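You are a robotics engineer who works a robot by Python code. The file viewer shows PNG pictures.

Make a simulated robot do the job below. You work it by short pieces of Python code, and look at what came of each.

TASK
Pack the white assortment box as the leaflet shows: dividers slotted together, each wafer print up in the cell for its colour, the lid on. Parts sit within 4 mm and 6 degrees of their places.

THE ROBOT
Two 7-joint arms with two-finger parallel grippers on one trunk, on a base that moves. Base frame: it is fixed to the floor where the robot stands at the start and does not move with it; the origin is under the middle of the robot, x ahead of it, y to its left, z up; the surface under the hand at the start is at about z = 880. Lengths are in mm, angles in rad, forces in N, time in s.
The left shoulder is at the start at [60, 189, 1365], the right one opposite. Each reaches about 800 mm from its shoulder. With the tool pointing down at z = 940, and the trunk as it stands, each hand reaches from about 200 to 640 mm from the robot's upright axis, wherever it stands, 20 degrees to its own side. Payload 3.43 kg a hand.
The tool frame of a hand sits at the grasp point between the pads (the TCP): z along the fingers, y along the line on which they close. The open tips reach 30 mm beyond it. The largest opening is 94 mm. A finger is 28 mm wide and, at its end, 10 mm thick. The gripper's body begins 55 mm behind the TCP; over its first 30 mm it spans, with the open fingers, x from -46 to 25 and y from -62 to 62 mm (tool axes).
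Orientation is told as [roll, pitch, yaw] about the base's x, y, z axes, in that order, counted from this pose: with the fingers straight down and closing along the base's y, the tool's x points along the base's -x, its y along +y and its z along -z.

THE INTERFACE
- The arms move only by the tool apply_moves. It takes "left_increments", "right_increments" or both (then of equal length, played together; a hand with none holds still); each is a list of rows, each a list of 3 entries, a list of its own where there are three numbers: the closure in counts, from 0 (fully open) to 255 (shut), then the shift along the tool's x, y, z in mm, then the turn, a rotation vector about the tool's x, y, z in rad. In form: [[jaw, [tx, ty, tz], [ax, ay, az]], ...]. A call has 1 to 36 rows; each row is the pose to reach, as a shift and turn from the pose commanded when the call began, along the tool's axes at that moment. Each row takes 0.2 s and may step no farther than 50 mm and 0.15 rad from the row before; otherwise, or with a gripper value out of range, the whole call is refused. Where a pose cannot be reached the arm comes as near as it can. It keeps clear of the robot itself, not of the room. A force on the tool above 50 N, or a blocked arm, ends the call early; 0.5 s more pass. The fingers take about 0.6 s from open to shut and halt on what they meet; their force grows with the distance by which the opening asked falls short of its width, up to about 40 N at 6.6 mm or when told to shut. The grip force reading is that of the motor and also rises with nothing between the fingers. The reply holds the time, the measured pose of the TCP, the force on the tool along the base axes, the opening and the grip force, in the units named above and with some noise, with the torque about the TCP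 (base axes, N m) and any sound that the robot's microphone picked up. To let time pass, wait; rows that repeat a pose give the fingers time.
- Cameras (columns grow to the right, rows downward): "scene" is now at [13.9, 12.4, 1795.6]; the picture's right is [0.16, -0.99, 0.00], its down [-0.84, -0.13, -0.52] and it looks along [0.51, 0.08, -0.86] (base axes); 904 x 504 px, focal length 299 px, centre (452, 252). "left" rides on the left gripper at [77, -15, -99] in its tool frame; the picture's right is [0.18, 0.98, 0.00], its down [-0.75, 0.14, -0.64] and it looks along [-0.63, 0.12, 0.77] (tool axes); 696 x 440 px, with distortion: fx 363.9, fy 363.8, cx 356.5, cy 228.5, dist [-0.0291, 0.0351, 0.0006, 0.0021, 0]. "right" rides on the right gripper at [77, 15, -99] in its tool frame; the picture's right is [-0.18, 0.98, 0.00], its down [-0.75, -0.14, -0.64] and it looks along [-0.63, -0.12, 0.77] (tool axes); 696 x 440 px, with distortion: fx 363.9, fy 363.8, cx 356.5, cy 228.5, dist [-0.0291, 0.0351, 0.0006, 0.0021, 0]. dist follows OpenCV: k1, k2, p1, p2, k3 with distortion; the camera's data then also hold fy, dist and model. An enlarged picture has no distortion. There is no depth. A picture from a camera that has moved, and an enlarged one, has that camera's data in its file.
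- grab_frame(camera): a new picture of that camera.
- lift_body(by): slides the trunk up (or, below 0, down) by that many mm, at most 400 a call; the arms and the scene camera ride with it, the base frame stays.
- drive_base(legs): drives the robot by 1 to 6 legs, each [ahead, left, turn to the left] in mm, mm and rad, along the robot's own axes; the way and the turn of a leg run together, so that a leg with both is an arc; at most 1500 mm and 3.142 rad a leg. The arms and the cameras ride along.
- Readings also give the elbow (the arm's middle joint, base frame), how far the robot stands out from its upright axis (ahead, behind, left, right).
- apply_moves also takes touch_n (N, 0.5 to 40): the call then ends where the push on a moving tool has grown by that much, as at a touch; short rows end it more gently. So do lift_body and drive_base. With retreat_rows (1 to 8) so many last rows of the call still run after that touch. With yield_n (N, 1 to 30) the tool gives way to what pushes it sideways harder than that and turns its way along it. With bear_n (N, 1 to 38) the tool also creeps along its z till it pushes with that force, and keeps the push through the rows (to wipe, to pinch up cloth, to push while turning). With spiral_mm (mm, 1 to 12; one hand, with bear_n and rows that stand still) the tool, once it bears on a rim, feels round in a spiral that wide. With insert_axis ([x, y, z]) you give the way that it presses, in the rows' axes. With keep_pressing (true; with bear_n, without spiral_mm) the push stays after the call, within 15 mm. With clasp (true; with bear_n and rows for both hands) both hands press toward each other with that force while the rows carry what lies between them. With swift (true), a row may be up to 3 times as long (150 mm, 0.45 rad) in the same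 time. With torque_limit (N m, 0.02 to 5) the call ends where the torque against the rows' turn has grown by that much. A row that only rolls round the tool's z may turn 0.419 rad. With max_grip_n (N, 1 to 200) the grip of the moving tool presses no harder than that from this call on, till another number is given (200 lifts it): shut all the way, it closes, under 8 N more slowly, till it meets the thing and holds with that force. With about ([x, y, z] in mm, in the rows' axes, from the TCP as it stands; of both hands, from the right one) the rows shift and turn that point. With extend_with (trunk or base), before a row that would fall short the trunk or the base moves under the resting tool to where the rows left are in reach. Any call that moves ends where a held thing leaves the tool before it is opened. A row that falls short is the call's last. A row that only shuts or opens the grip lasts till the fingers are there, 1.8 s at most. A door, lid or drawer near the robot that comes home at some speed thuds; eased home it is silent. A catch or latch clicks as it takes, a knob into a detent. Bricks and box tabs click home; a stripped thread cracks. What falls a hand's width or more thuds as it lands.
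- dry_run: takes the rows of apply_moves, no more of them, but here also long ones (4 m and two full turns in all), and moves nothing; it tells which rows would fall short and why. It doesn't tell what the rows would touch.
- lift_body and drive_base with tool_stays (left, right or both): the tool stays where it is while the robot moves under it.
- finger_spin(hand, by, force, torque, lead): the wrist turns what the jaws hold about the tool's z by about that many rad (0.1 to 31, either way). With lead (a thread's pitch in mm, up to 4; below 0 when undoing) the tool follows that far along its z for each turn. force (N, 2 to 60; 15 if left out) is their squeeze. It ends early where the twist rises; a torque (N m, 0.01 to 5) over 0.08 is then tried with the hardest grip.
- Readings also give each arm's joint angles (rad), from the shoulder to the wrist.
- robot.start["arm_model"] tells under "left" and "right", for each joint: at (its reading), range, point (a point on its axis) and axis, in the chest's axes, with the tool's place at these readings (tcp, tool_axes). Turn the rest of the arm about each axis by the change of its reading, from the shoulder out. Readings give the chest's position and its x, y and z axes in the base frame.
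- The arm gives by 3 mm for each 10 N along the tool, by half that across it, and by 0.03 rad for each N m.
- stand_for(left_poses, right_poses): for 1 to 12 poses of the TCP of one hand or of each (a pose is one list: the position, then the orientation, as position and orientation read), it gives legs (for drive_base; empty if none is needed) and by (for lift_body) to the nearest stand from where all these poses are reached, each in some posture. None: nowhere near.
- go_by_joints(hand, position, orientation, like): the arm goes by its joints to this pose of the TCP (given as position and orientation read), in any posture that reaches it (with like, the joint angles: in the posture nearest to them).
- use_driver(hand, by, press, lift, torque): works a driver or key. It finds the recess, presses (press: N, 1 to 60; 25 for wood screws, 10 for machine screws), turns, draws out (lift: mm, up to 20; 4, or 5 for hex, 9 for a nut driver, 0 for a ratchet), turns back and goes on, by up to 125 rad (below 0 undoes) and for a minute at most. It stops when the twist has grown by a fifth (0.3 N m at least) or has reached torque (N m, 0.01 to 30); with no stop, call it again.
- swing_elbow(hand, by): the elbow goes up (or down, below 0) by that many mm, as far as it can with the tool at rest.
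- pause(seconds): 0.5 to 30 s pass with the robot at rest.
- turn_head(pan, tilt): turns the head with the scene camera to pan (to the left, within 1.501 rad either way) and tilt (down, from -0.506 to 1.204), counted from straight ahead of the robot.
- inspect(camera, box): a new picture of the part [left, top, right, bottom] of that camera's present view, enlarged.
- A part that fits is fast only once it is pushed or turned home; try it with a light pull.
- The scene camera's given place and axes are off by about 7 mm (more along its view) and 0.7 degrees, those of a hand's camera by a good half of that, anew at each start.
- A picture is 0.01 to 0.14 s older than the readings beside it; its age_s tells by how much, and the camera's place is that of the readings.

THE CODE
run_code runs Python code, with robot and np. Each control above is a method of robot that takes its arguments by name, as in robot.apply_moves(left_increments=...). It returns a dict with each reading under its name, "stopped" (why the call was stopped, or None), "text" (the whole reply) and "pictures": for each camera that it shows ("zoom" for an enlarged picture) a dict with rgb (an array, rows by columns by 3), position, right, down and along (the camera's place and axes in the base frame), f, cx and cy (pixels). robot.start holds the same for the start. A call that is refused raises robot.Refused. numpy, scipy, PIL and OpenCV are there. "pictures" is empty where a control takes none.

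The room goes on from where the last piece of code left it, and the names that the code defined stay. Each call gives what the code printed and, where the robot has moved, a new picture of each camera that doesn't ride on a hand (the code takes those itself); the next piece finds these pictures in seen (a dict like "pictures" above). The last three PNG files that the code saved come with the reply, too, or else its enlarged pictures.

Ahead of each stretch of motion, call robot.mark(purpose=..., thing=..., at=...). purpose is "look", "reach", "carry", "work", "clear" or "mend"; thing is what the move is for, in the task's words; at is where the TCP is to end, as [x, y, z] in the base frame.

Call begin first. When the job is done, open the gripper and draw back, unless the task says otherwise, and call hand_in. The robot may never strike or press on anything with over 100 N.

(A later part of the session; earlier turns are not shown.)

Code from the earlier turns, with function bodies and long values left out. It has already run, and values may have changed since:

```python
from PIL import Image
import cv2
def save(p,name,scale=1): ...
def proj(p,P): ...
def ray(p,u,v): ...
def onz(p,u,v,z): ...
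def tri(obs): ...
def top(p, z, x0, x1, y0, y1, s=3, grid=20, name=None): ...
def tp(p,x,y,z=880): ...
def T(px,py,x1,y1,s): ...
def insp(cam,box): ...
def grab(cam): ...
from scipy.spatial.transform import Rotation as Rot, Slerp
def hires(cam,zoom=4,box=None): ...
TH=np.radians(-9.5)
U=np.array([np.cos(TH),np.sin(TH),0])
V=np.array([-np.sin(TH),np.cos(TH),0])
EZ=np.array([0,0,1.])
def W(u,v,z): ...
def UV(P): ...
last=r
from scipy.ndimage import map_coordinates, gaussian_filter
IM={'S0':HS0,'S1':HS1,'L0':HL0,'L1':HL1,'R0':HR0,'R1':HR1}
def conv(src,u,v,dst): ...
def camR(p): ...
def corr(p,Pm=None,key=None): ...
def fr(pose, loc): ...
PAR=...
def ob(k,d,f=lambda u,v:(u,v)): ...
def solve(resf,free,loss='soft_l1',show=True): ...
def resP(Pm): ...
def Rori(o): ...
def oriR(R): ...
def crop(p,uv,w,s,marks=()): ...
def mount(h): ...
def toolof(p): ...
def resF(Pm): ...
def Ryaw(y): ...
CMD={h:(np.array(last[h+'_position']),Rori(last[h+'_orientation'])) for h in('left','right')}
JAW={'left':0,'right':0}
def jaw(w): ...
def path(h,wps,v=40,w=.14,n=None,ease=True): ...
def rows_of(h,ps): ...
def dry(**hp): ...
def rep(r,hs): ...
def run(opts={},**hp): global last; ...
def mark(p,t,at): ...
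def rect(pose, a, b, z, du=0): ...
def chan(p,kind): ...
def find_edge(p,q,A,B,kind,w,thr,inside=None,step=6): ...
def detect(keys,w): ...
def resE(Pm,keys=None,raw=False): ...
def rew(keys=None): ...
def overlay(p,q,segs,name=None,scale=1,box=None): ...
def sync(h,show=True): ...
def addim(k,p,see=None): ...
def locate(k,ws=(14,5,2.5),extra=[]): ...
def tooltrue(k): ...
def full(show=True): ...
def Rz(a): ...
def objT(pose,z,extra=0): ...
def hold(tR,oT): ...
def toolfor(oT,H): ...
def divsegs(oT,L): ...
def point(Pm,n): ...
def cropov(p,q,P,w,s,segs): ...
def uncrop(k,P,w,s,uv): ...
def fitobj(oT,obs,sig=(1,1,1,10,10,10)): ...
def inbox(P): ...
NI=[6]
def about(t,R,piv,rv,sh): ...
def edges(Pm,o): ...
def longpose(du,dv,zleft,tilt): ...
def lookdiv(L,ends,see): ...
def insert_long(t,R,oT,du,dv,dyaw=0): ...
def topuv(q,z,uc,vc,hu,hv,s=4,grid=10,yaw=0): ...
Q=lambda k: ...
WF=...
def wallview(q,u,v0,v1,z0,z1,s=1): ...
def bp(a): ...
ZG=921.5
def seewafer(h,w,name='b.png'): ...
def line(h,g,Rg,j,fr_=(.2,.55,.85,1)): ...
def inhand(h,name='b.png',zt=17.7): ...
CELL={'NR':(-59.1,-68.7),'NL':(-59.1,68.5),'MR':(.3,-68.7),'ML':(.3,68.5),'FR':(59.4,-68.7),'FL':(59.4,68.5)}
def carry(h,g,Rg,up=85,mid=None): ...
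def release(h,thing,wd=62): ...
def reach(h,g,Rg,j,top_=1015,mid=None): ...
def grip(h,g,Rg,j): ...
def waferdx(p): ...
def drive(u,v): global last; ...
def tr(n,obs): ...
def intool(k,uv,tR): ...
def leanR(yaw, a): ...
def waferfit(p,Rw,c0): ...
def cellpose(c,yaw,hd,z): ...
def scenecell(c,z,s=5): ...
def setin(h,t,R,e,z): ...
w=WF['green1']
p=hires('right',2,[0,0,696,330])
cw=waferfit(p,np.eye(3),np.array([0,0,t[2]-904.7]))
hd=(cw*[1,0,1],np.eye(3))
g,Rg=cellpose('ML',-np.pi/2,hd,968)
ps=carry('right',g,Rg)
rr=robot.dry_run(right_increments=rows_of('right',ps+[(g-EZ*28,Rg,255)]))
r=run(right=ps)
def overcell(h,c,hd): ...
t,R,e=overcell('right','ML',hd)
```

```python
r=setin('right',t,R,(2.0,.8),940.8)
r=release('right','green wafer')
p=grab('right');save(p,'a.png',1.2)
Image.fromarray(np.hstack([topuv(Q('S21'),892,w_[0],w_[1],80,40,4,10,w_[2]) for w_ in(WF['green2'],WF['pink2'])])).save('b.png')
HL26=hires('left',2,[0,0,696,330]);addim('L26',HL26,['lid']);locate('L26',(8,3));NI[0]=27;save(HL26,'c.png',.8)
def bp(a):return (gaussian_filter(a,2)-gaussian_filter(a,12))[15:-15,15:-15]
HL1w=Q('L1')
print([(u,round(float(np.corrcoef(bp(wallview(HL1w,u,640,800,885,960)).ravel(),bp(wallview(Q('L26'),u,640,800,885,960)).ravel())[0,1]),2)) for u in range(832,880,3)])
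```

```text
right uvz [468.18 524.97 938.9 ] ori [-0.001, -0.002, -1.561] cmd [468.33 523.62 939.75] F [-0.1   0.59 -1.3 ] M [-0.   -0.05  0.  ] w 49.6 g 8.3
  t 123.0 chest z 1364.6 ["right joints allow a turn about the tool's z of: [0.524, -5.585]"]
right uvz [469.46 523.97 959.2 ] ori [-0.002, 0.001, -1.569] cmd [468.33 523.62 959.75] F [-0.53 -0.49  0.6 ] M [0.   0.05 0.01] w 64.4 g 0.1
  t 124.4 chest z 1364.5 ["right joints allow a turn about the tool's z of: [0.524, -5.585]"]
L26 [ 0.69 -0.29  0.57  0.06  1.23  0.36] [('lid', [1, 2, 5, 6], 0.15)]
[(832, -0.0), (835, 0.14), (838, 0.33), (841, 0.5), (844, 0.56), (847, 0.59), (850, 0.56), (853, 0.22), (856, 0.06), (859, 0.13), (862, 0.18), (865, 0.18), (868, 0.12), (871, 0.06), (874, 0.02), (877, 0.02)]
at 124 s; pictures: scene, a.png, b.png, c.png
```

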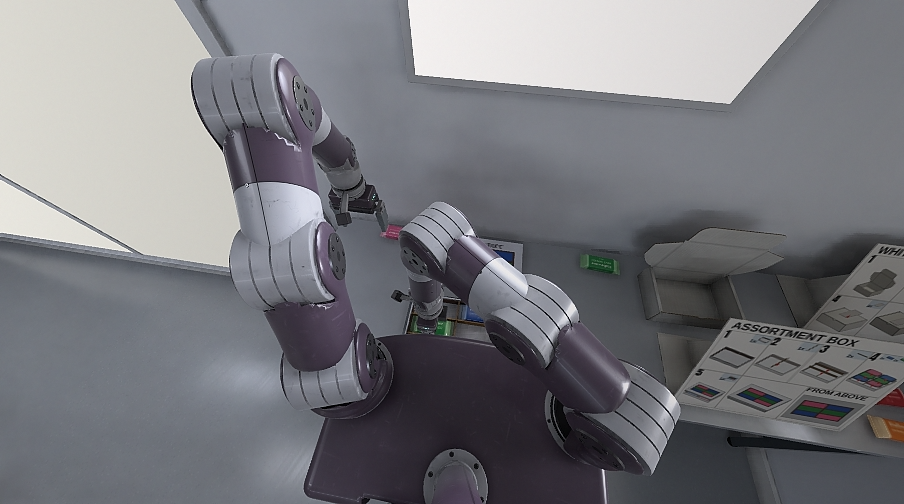

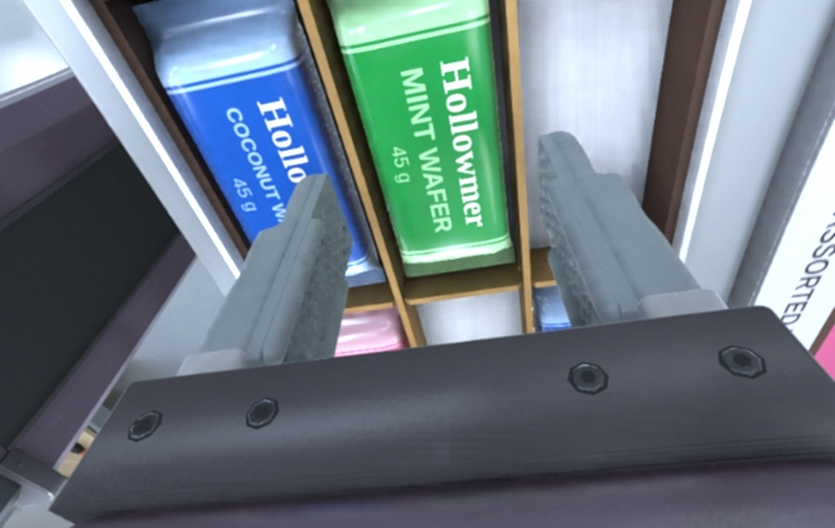

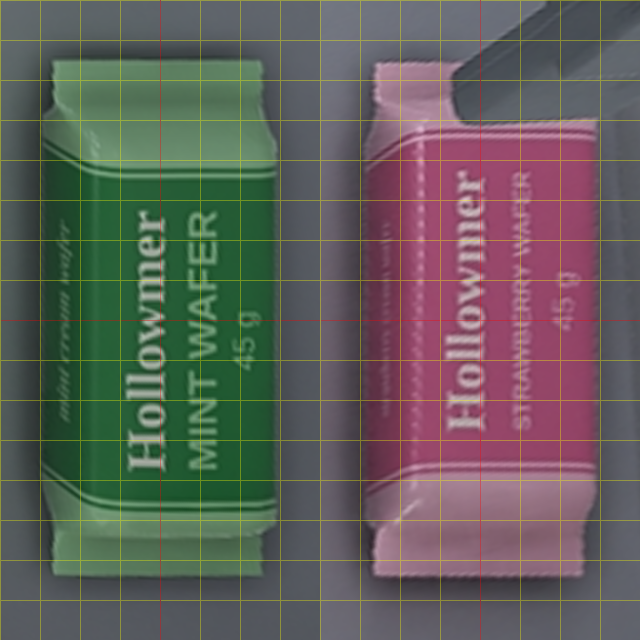

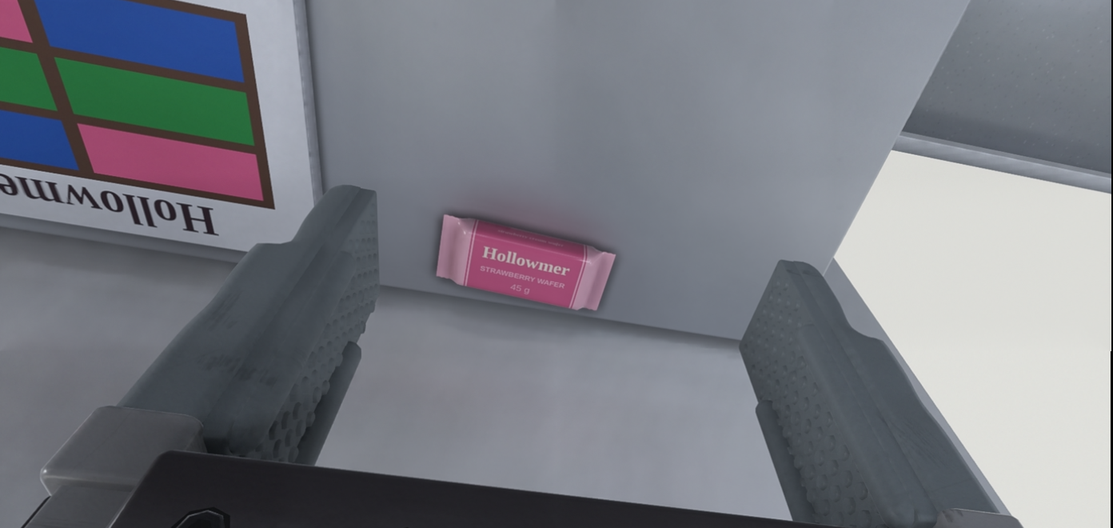

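```python
def wallgrasp(w,yaw,lean,off,ztip):
    ax=Rz(TH+w[2])@[1,0,0]
    Rg=Rot.from_rotvec(-ax*lean).as_matrix()@Ryaw(yaw)
    return W(w[0],w[1],ztip)+ax*off-Rg[:,2]*30,Rg
wl=WF['pink2'];wr=WF['green2']=[775.8,6.2,np.pi/2-.066]
gl,Rl=wallgrasp(wl,wl[2],.10,0,893.5);gr,Rr=wallgrasp(wr,wr[2]-np.pi,.04,10,892)
print(UV(Rl[:,2]),UV(Rr[:,2]))
j=jaw(66)
pr=reach('right',gr-Rr[:,2]*50-U*6,Rr,j,1015)
pl=path('left',[(gl-Rl[:,2]*110-U*25,Rl,j),(gl-Rl[:,2]*50-U*6,Rl,j)],n=len(pr))
print(len(pr));rr=robot.dry_run(right_increments=rows_of('right',pr+[(gr,Rr,j)]),left_increments=rows_of('left',pl+[(gl,Rl,j)]));print(rr['text'])
assert 'every row' in rr['text'] and Rl[:,2]@U>0
mark('reach','green wafer and pink wafer',gr)
r=run(left=pl,right=pr);tl,_=sync('left');tr_,_=sync('right')
seewafer('left',wl,'a.png');seewafer('right',wr,'b.png');
```

```text
[ 0.1  -0.01 -1.  ] [ 0.04 -0.   -1.  ]
23
every row is in reach
left uvz [772.24 714.05 973.  ] ori [-0.095, 0.0, 1.508] cmd [773.63 713.43 973.1 ] F [ 1.2  0.1 -0.4] M [-0.    0.03  0.  ] w 66.5 g 0.0
right uvz [768.01  16.48 972.3 ] ori [0.037, 0.0, -1.637] cmd [767.27  16.39 971.94] F [ 0.3  -0.56 -0.8 ] M [0.02 0.02 0.01] w 64.4 g 0.1
  t 130.3 chest z 1363.6 ["left joints allow a turn about the tool's z of: [4.189, -1.745]", "right joints allow a turn about the tool's z of: [1.745, -4.189]"]
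left cam-derived [771.09 713.33 973.68] [ -95.5     0.54 1507.25] minus cmd [-2.54 -0.1   0.58]
right cam-derived [768.28  15.55 972.61] [   38.69    -0.24 -1634.54] minus cmd [ 1.01 -0.84  0.68]
at 130 s; pictures: scene, a.png, b.png
```

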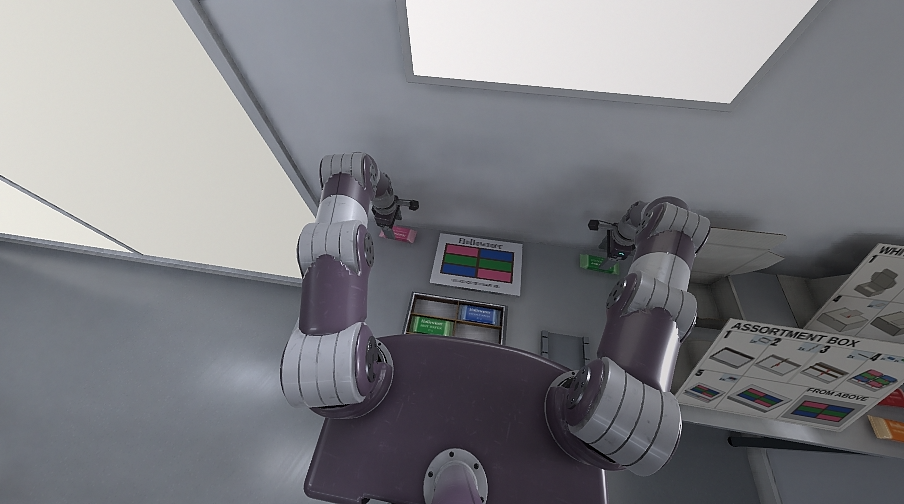

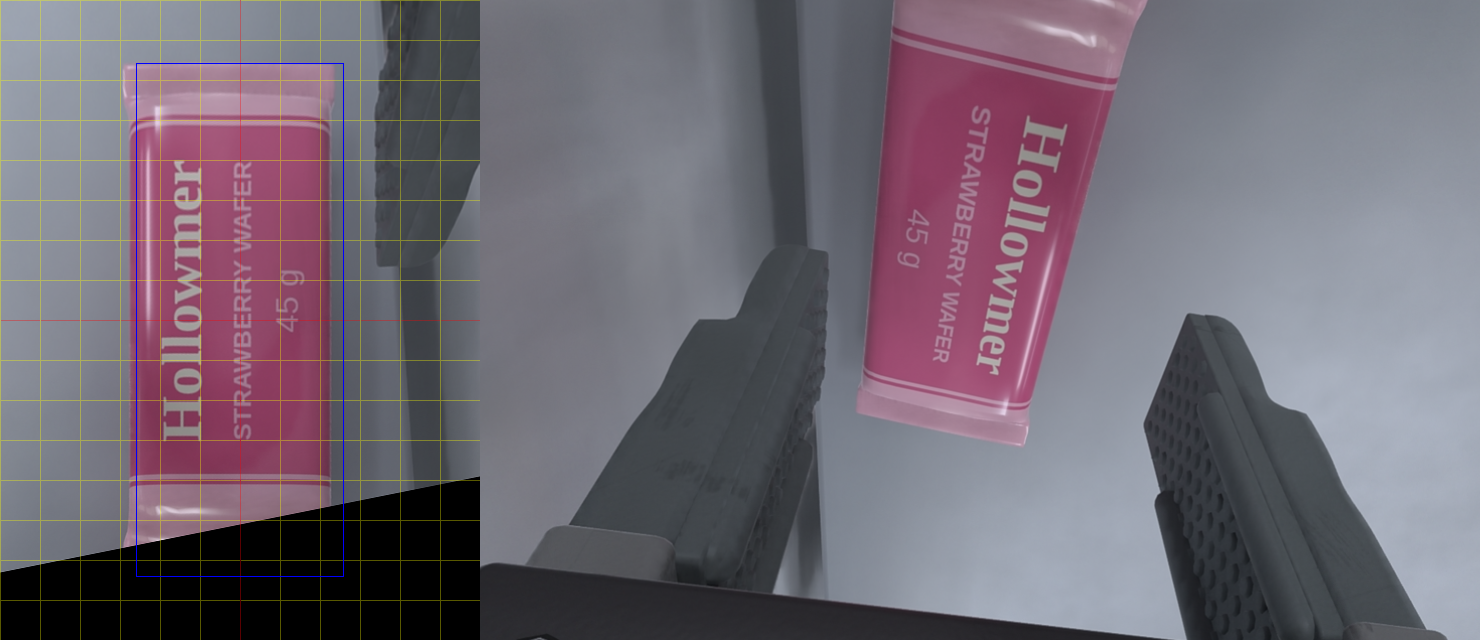

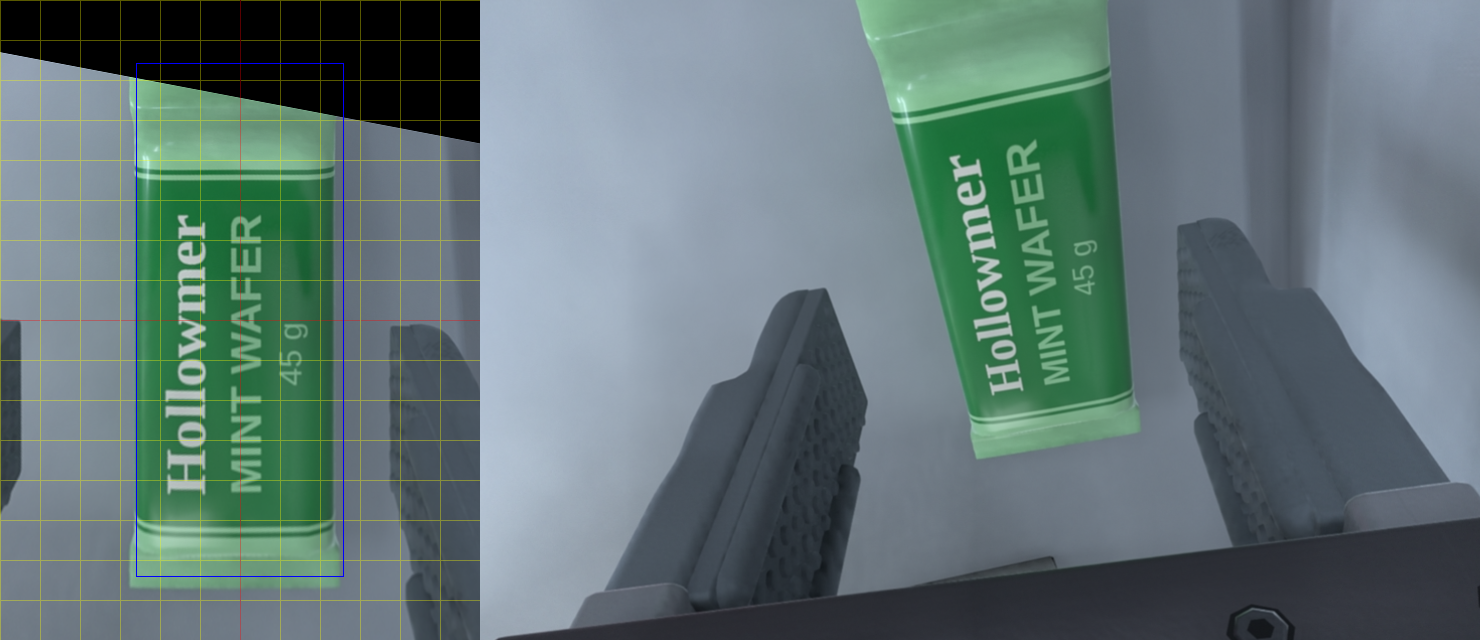

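```python
gr=gr-U*2.2
def down(g,Rg,j):return [(g-Rg[:,2]*d-U*b,Rg,j) for d,b in((43,4),(29,1),(14,0),(4,0),(0,0))]
r=run(left=down(gl,Rl,j),right=down(gr,Rr,j))
assert np.linalg.norm(r['right_wrist_force'])<3 and np.linalg.norm(r['left_wrist_force'])<3
r=run(dict(max_grip_n=8),left=[(gl,Rl,255)],right=[(gr,Rr,255)])
tl,_=sync('left');tr_,_=sync('right')
pL=inhand('left','a.png',tl[2]-904.7);pR=inhand('right','b.png',tr_[2]-904.7)
```

```text
left uvz [783.78 712.33 923.8 ] ori [-0.095, 0.0, 1.508] cmd [784.61 713.1  923.35] F [-0.39 -0.07  0.6 ] M [-0.02  0.02  0.02] w 66.5 g 0.1
right uvz [773.37  15.96 921.9 ] ori [0.037, 0.0, -1.635] cmd [773.06  16.26 921.98] F [-0.07  0.39 -0.2 ] M [-0.01 -0.02 -0.01] w 64.4 g 0.0
  t 132.4 chest z 1363.6 ["left joints allow a turn about the tool's z of: [4.189, -1.745]", "right joints allow a turn about the tool's z of: [1.745, -4.189]"]
left uvz [784.01 712.17 924.2 ] ori [-0.097, -0.001, 1.51] cmd [784.61 713.1  923.35] F [-0.15  0.28  0.2 ] M [-0.    0.03  0.04] w 49.2 g 11.4
right uvz [773.31  15.75 921.9 ] ori [0.037, 0.002, -1.637] cmd [773.06  16.26 921.98] F [-0.05  0.9   0.7 ] M [-0.1  -0.02 -0.03] w 49.5 g 9.8
  t 134.0 chest z 1363.7 ["left joints allow a turn about the tool's z of: [4.189, -1.745]", "right joints allow a turn about the tool's z of: [1.745, -4.189]"]
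left cam-derived [782.56 711.13 923.84] [ -97.7     0.9  1509.25] minus cmd [-2.05 -1.97  0.49]
right cam-derived [773.89  15.67 921.81] [   37.49     1.23 -1635.41] minus cmd [ 0.83 -0.58 -0.16]
at 134 s; pictures: scene, a.png, b.png
```

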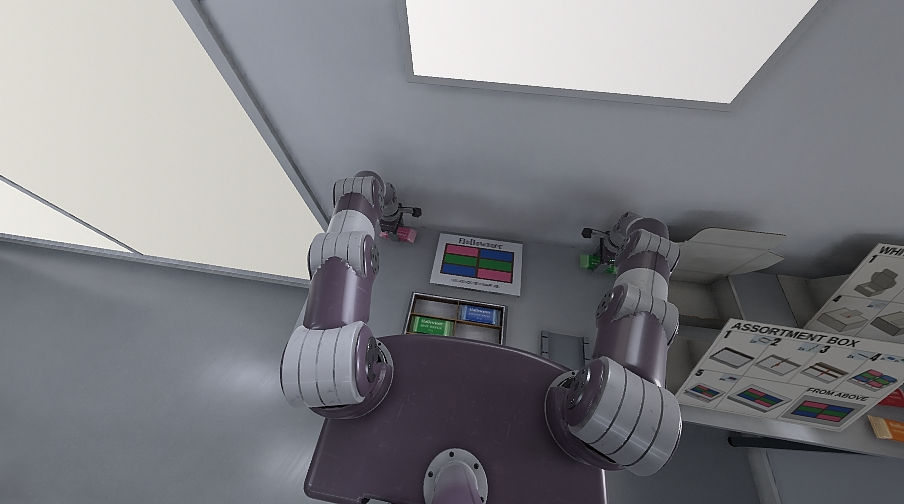

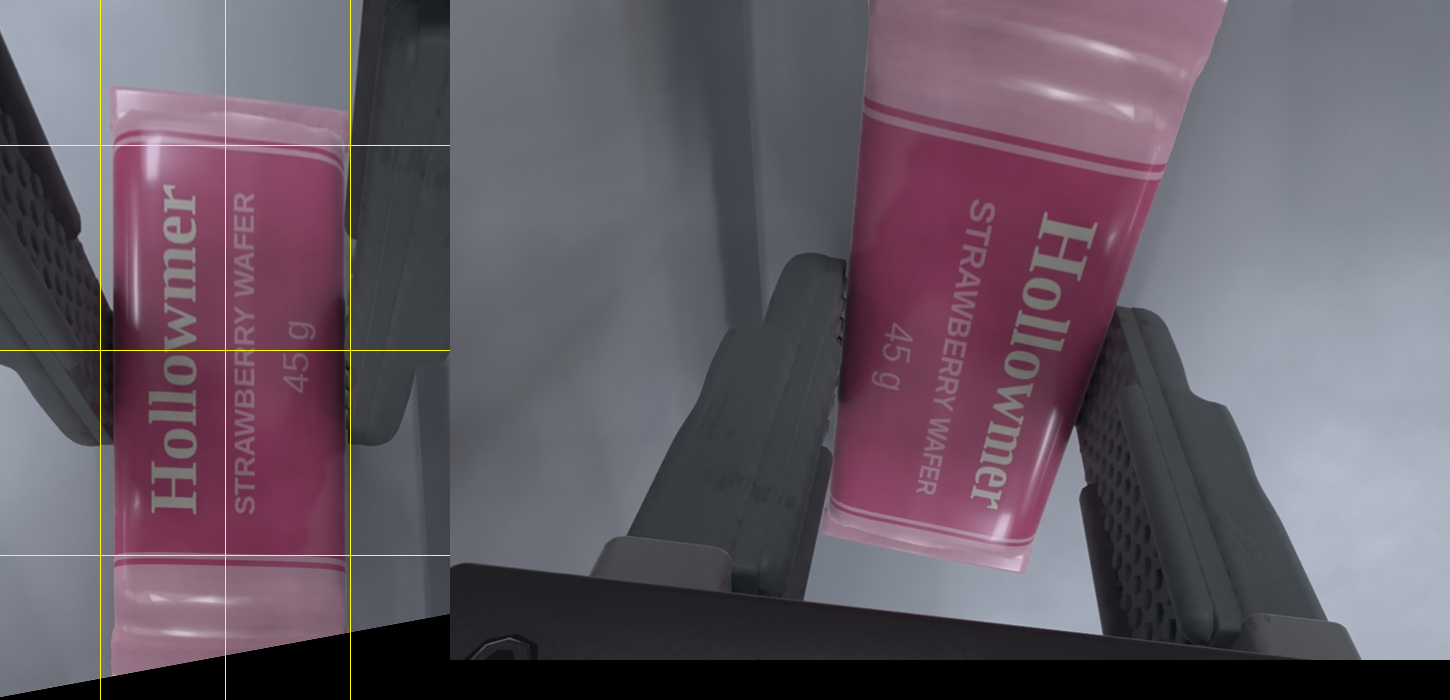

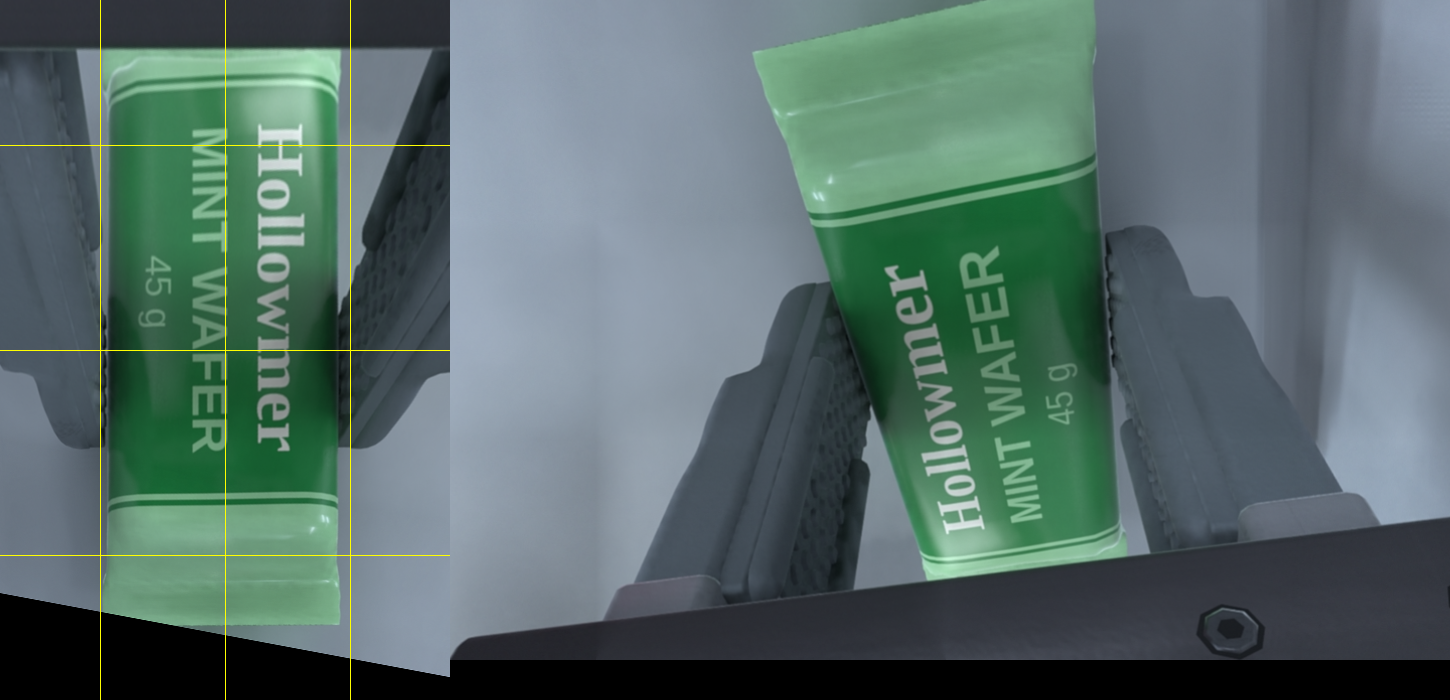

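```python
hdR=(np.array([-11.9,.3,17.1]),Rr.T@Ryaw(wr[2]-np.pi));hdL=(np.array([.2,-1,19.1]),Rl.T@Ryaw(wl[2]))
g,Rg=cellpose('MR',np.pi/2,hdR,968)
g2,Rg2=cellpose('FL',-np.pi/2,hdL,1000);g2=g2+V*150+U*30
def carry2(h,g,Rg,n=None,end=True):
    p0,R0=CMD[h];f=lambda s:Slerp([0,.5,1],Rot.from_matrix([R0,Ryaw(0),Rg]))(s).as_matrix()
    def at(s,z):p=p0+(g-p0)*s;p[2]=z;return p
    return [(p0+EZ*6-U*.5,R0,255),(p0+EZ*22-U*3,R0,255)]+path(h,[(p0+EZ*55-U*12,R0,255),(at(.22,1005),f(.1),255),(at(.55,1010),f(.5),255),(at(.88,1005),f(.9),255)]+([(at(1,g[2]+12),Rg,255)] if end else [])+[(g,Rg,255)],v=30,n=n)[1:]
pr=carry2('right',g,Rg);pl=carry2('left',g2,Rg2,len(pr)-1,False);print(len(pr),len(pl))
rr=robot.dry_run(right_increments=rows_of('right',pr),left_increments=rows_of('left',pl));print(rr['text'])
assert 'every row' in rr['text']
mark('carry','green wafer',g-EZ*27)
r=run(left=pl,right=pr)
t,R,e=overcell('right','MR',hdR);pL=inhand('left','a.png',19.1);pR=inhand('right','c.png',17.1)
```

```text
29 29
every row is in reach
left uvz [561.42 677.25 999.4 ] ori [-0.104, -0.006, -1.563] cmd [ 562.32  676.07 1000.  ] F [-1.33  0.69  0.5 ] M [ 0.01 -0.02 -0.03] w 49.2 g 11.1
right uvz [473.3 378.  968.2] ori [0.043, -0.003, 1.577] cmd [472.09 376.85 968.  ] F [-0.66 -0.31 -0.6 ] M [-0.02  0.02  0.02] w 49.5 g 10.0
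  t 141.0 chest z 1364.9 ["left joints allow a turn about the tool's z of: [1.745, -4.712]", "right joints allow a turn about the tool's z of: [3.84, -2.094]"]
H27 [-0.57  0.32 -0.24 -0.64  0.24 -3.13] [('box', [1, 3, 5, 7], 0.72), ('dS2', [3], 0.04), ('dN2', [1], 0.98), ('lid', [3, 7], 0.56)]
H27 tool [474.77 375.81 967.75] [  42.74   -3.15 1577.14]
wafer off cell [ 2.62 -1.  ]
lines -31.099999999999618 50.300000000001546 [-2.3  0.3 17.1] [-2.66  0.25 17.66]
S28 [-0.44  0.44  0.43  0.61 -0.11  0.2 ] [('box', [0, 1, 2, 4, 5, 9, 10], 0.28), ('lid', [0, 1, 2, 3, 4, 5, 6, 7], 0.18), ('dF2', [0, 1, 2, 3], 0.13)]
at 141 s; pictures: scene, b.png, a.png, c.png
```

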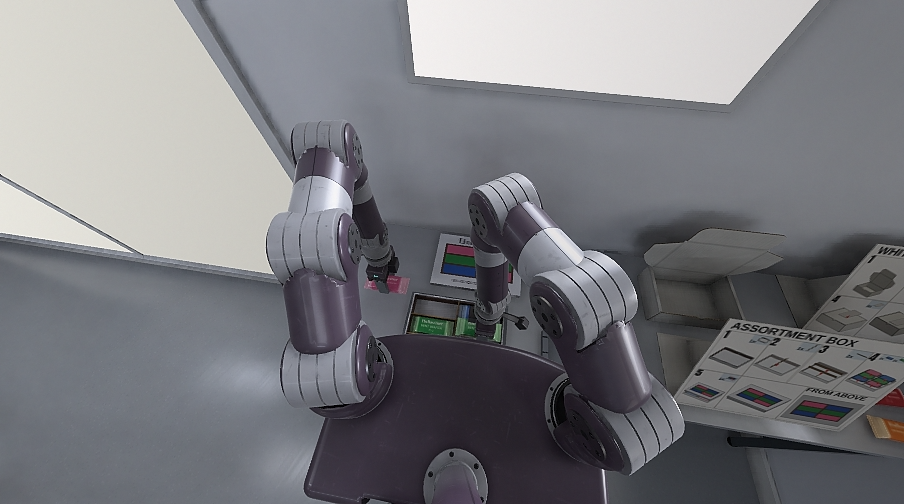

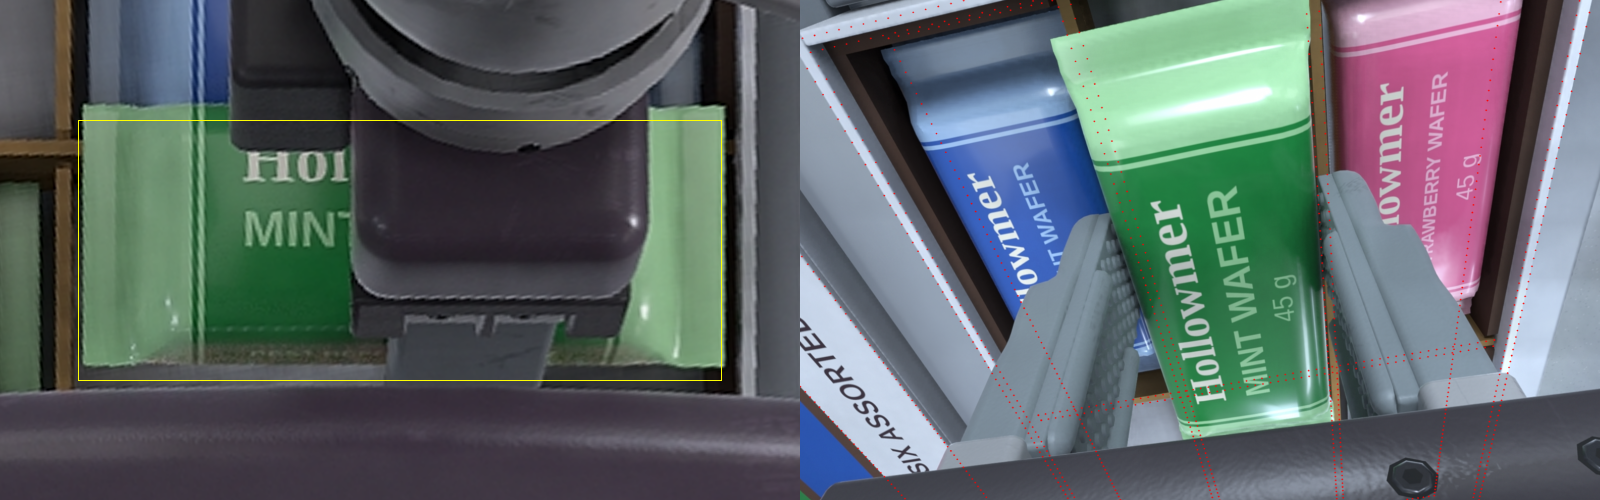

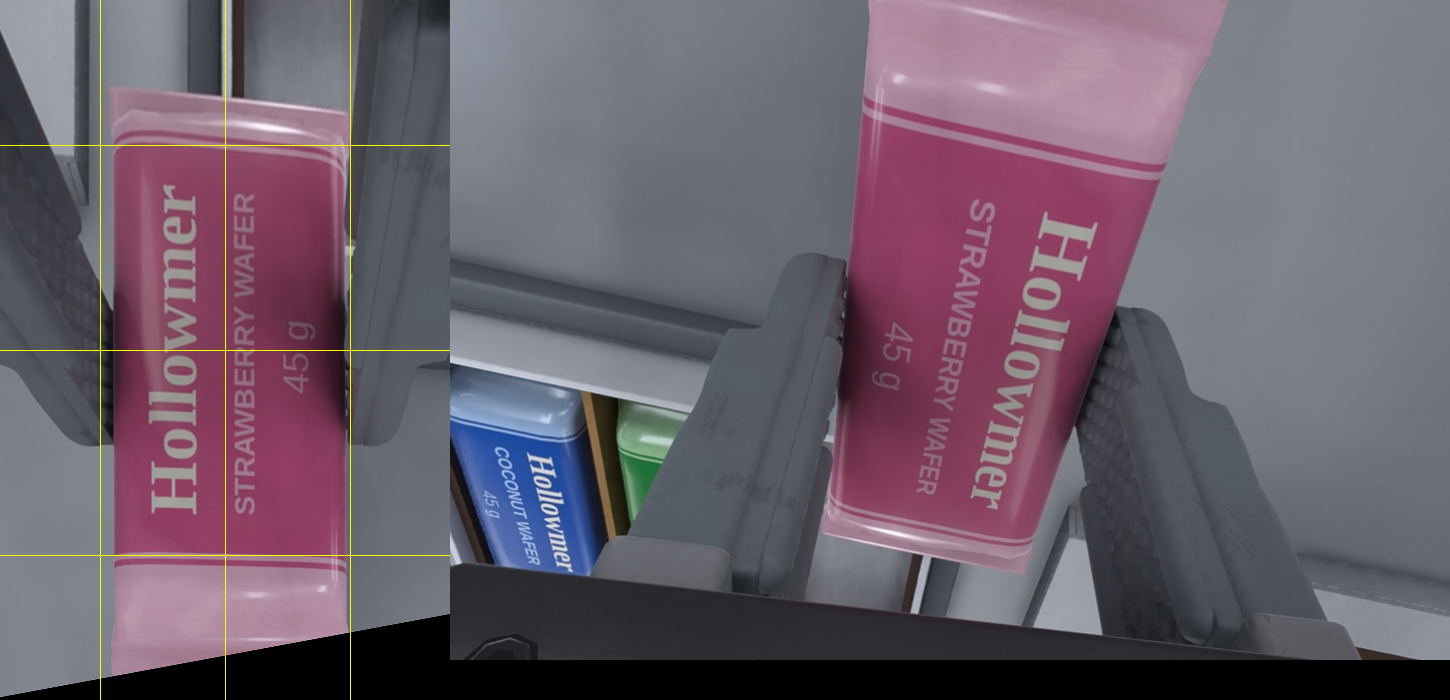

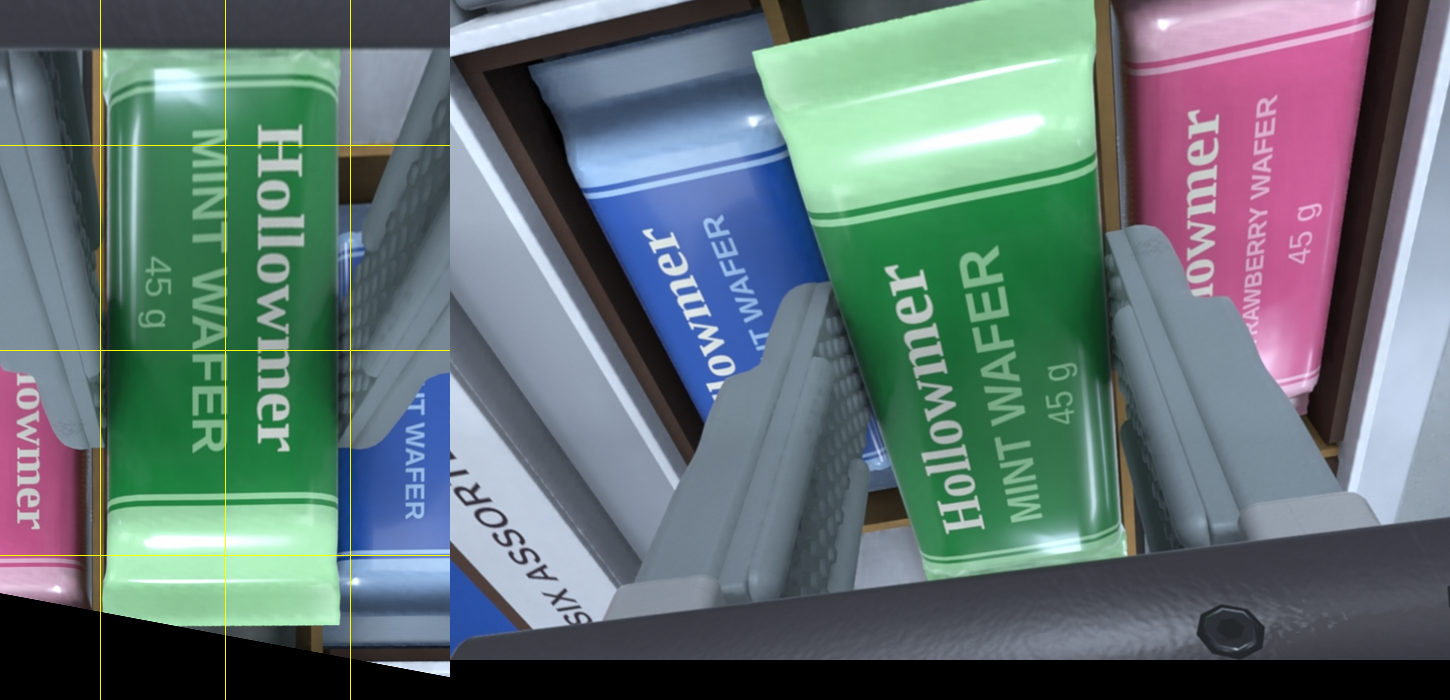

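```python
r=setin('right',t,R,(2.7,-.9),942.2)
r=release('right','green wafer')
p=grab('right');save(p,'a.png',1.2)
YL=PAR['lid'][2]*1e-3;HLID=PAR['lidd'][1]/2
gR=fr(PAR['lid'],[0,-HLID-14-9,965]);RR=Ryaw(np.pi/2+YL)
g,Rg=cellpose('FL',-np.pi/2,hdL,972)
pr=reach('right',gR,RR,0,1000)
pl=path('left',[(g+EZ*20+V*10,Rg,255),(g,Rg,255)],n=len(pr)-2);pl=[(*CMD['left'],255)]*2+pl
rr=robot.dry_run(right_increments=rows_of('right',pr),left_increments=rows_of('left',pl));print(len(pr),rr['text'])
assert 'every row' in rr['text']
mark('carry','pink wafer',g-EZ*21)
r=run(left=pl,right=pr)
t,R,e=overcell('left','FL',hdL)
```

```text
right uvz [470.18 378.49 941.7 ] ori [0.043, -0.003, 1.577] cmd [469.39 377.75 942.45] F [-0.39  0.54  0.  ] M [-0.03 -0.   -0.01] w 49.5 g 10.3
  t 142.6 chest z 1364.9 ["right joints allow a turn about the tool's z of: [3.84, -4.887]"]
right uvz [470.26 378.61 962.3 ] ori [0.046, -0.001, 1.574] cmd [469.39 377.75 962.45] F [-0.53  0.11 -0.6 ] M [0.02 0.02 0.02] w 64.4 g 0.2
  t 143.7 chest z 1364.9 ["right joints allow a turn about the tool's z of: [3.84, -4.887]"]
12 right hand would fall short: row 6, 7, 8, 9, 10, 11, 12 (row 6: the arm can't take that pose from this posture; short by 19.0 mm and 0.0 rad; another posture of the arm reaches the last pose; with extend_with the robot looks for a place from which the rows are in reach)
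Traceback (most recent call last):
  File "code59", line 10, in <module>
    assert 'every row' in rr['text']
           ^^^^^^^^^^^^^^^^^^^^^^^^^
AssertionError
at 144 s; pictures: scene, a.png
```

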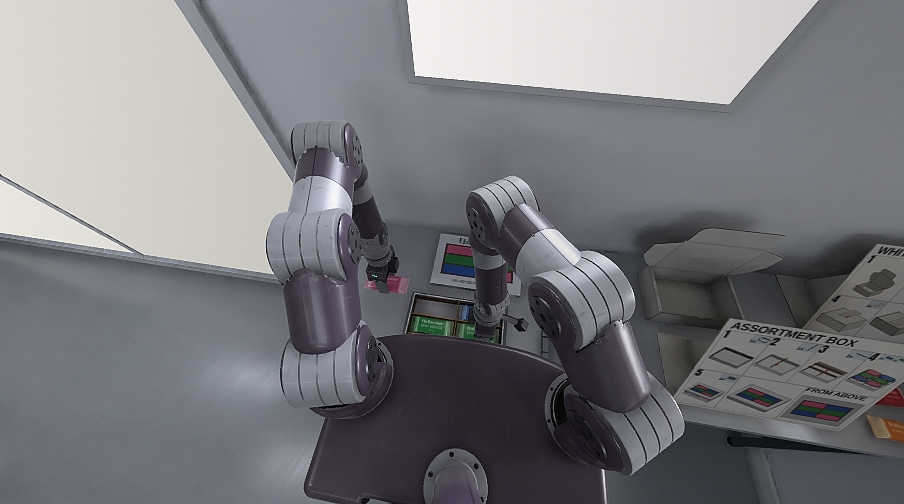

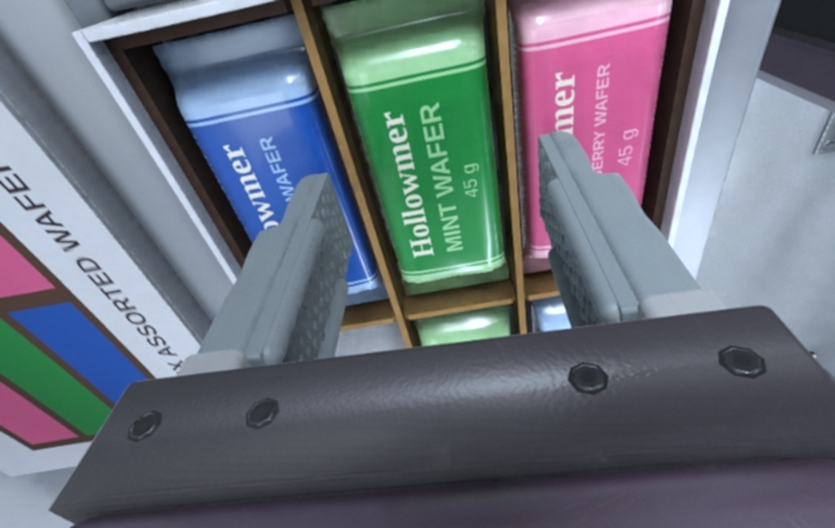

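```python
print(last['right_joint angles'],last['left_joint angles'])
p0,R0=CMD['right']
def t1(ps):print(len(ps),robot.dry_run(right_increments=rows_of('right',ps))['text'][:200])
t1(pr)
for n in(2,4,6):
    sl=Slerp([0,1],Rot.from_matrix([R0,RR]))
    a=[(p0+EZ*35*(i+1)/n,sl((i+1)/n).as_matrix(),0) for i in range(n)]
    CMD['right']=(a[-1][0],RR);b=reach('right',gR,RR,0,1005);CMD['right']=(p0,R0);t1(a+b)
t1(reach('right',gR,R0,0,1005))
```

```text
[-0.646, 0.958, 0.504, 1.918, -0.134, -0.209, -0.794] [0.246, 0.899, 0.387, 1.85, -0.192, 0.106, -1.623]
12 right hand would fall short: row 6, 7, 8, 9, 10, 11, 12 (row 6: the arm can't take that pose from this posture; short by 19.0 mm and 0.0 rad; another posture of the arm reaches the last pose; with ext
14 every row is in reach
16 every row is in reach
18 every row is in reach
12 right hand would fall short: row 5, 7, 8, 9, 10, 11, 12 (row 5: the arm can't take that pose from this posture; short by 7.0 mm and 0.0 rad; another posture of the arm reaches the last pose; with exte
at 144 s; pictures: scene
```

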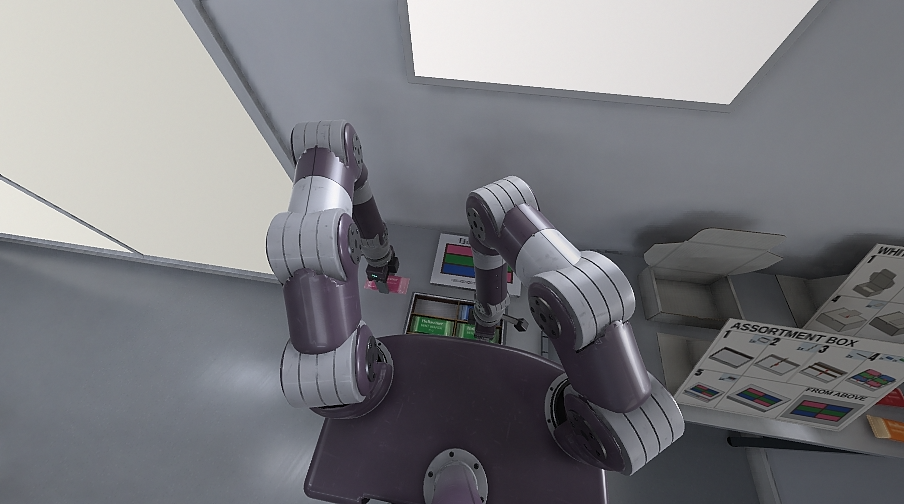

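```python
def tolid(h,gT,RT,start=None):
    keep=CMD[h];kj=JAW[h];p0,R0=start or keep
    sl=Slerp([0,1],Rot.from_matrix([R0,RT]));a=[(p0+EZ*30*(i+1)/2,sl((i+1)/2).as_matrix(),0) for i in range(2)]
    CMD[h]=(a[-1][0],RT);JAW[h]=0;b=reach(h,gT,RT,0,1008);CMD[h]=keep;JAW[h]=kj;return a+b
gR[2]=975
pr=tolid('right',gR,RR)
gL=fr(PAR['lid'],[0,HLID+14+9,975]);RL=Ryaw(-np.pi/2+YL)
pl=path('left',[(g+EZ*22+V*8,Rg,255),(g,Rg,255)],n=len(pr)-3);pl=[(*CMD['left'],255)]*3+pl
print(robot.dry_run(left_increments=rows_of('left',pl+[(g-EZ*20,Rg,255),(g,Rg,255)]+tolid('left',gL,RL,(g,Rg))))['text'])
rr=robot.dry_run(right_increments=rows_of('right',pr),left_increments=rows_of('left',pl));print(len(pr),rr['text'])
assert 'every row' in rr['text']
mark('carry','pink wafer',g-EZ*21)
r=run(left=pl,right=pr);print(last['right_joint angles'],last['left_joint angles'])
t,R,e=overcell('left','FL',hdL)
```

```text
every row is in reach
14 every row is in reach
left uvz [530.02 523.15 972.2 ] ori [-0.102, 0.0, -1.563] cmd [532.32 526.07 972.  ] F [ 1.07  0.28 -0.9 ] M [ 0.03  0.02 -0.02] w 49.2 g 10.7
right uvz [714.28 246.07 975.1 ] ori [0.0, -0.001, 1.575] cmd [712.64 245.21 975.  ] F [0.1  0.02 0.  ] M [ 0.   -0.02  0.04] w 93.7 g 0.1
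  t 147.7 chest z 1366.1 ["left joints allow a turn about the tool's z of: [4.538, -4.014]", "right joints allow a turn about the tool's z of: [4.538, -1.396]"]
[-0.056, 1.161, 0.269, 1.323, 0.003, 0.387, -1.518] [-0.251, 1.124, 0.148, 2.056, -0.295, -0.094, -1.025]
H29 [ 1.49 -0.58 -0.52  1.62 -1.2  -2.12] [('box', [1, 3, 5, 7, 9, 11], 0.83), ('dS2', [0, 2, 3], 0.26), ('dF2', [1, 3], 0.26), ('dN2', [1, 3], 2.39), ('lid', [2, 3, 6, 7], 0.37)]
H29 tool [531.73 524.84 971.71] [ -103.93    -1.77 -1565.11]
wafer off cell [-0.67 -1.26]
lines -40.699999999999754 41.20000000000141 [ 0.45 -1.   19.1 ] [ 0.54 -1.02 18.96]
S30 [-0.11  0.35  0.42  0.56 -0.27 -0.18] [('box', [0, 1, 2, 4, 5, 6, 8, 10], 0.45), ('lid', [0, 1, 3, 4, 5, 7], 0.16), ('dF2', [0, 1, 2, 3], 0.19)]
at 148 s; pictures: scene, b.png
```

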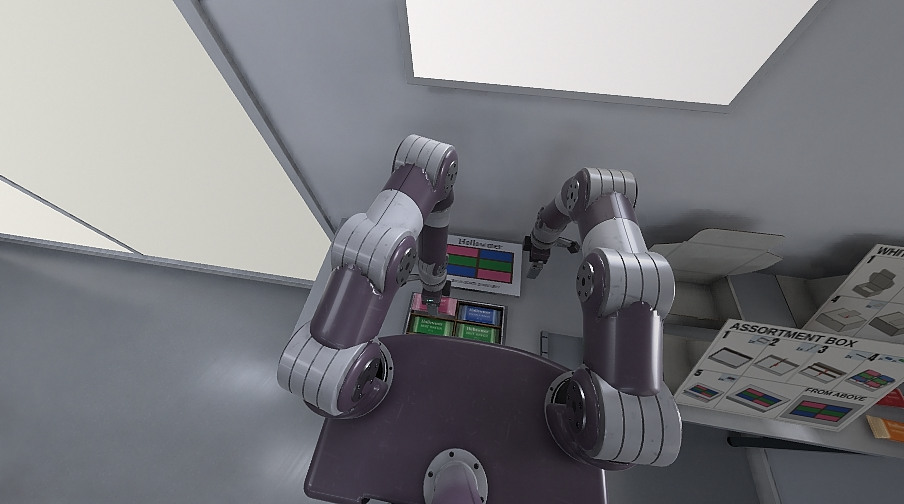

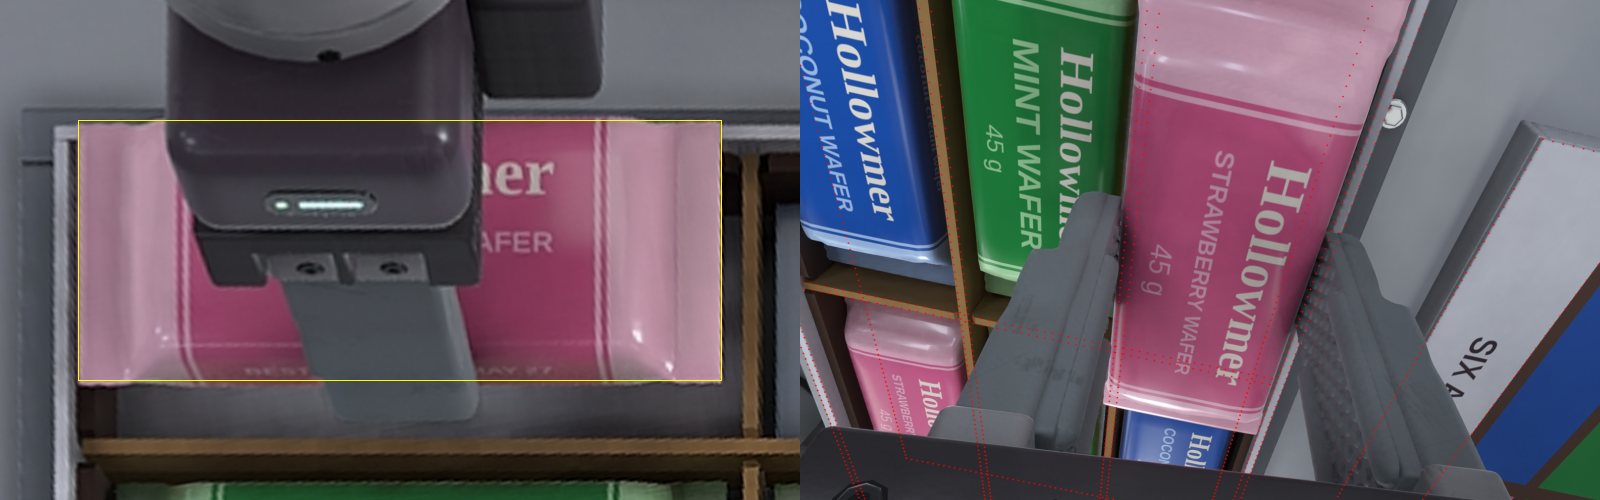

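```python
r=setin('left',t,R,(-.7,-.3),950.3)
r=release('left','pink wafer')
p=grab('left');save(p,'a.png',1.2)
pl=tolid('left',gL,RL);rr=robot.dry_run(left_increments=rows_of('left',pl));print(rr['text'])
```

```text
left uvz [531.73 526.89 950.2 ] ori [-0.102, -0.004, -1.566] cmd [533.02 526.37 950.59] F [0.16 0.84 0.  ] M [ 0.01 -0.04 -0.01] w 49.2 g 10.8
  t 149.6 chest z 1366.1 ["left joints allow a turn about the tool's z of: [4.538, -4.189]"]
left uvz [531.6  525.85 969.7 ] ori [-0.105, -0.004, -1.566] cmd [533.02 526.37 970.59] F [0.13 0.43 0.1 ] M [ 0.01 -0.01 -0.03] w 65.2 g 0.0
  t 151.0 chest z 1366.1 ["left joints allow a turn about the tool's z of: [4.538, -4.014]"]
every row is in reach
at 151 s; pictures: scene, a.png
```

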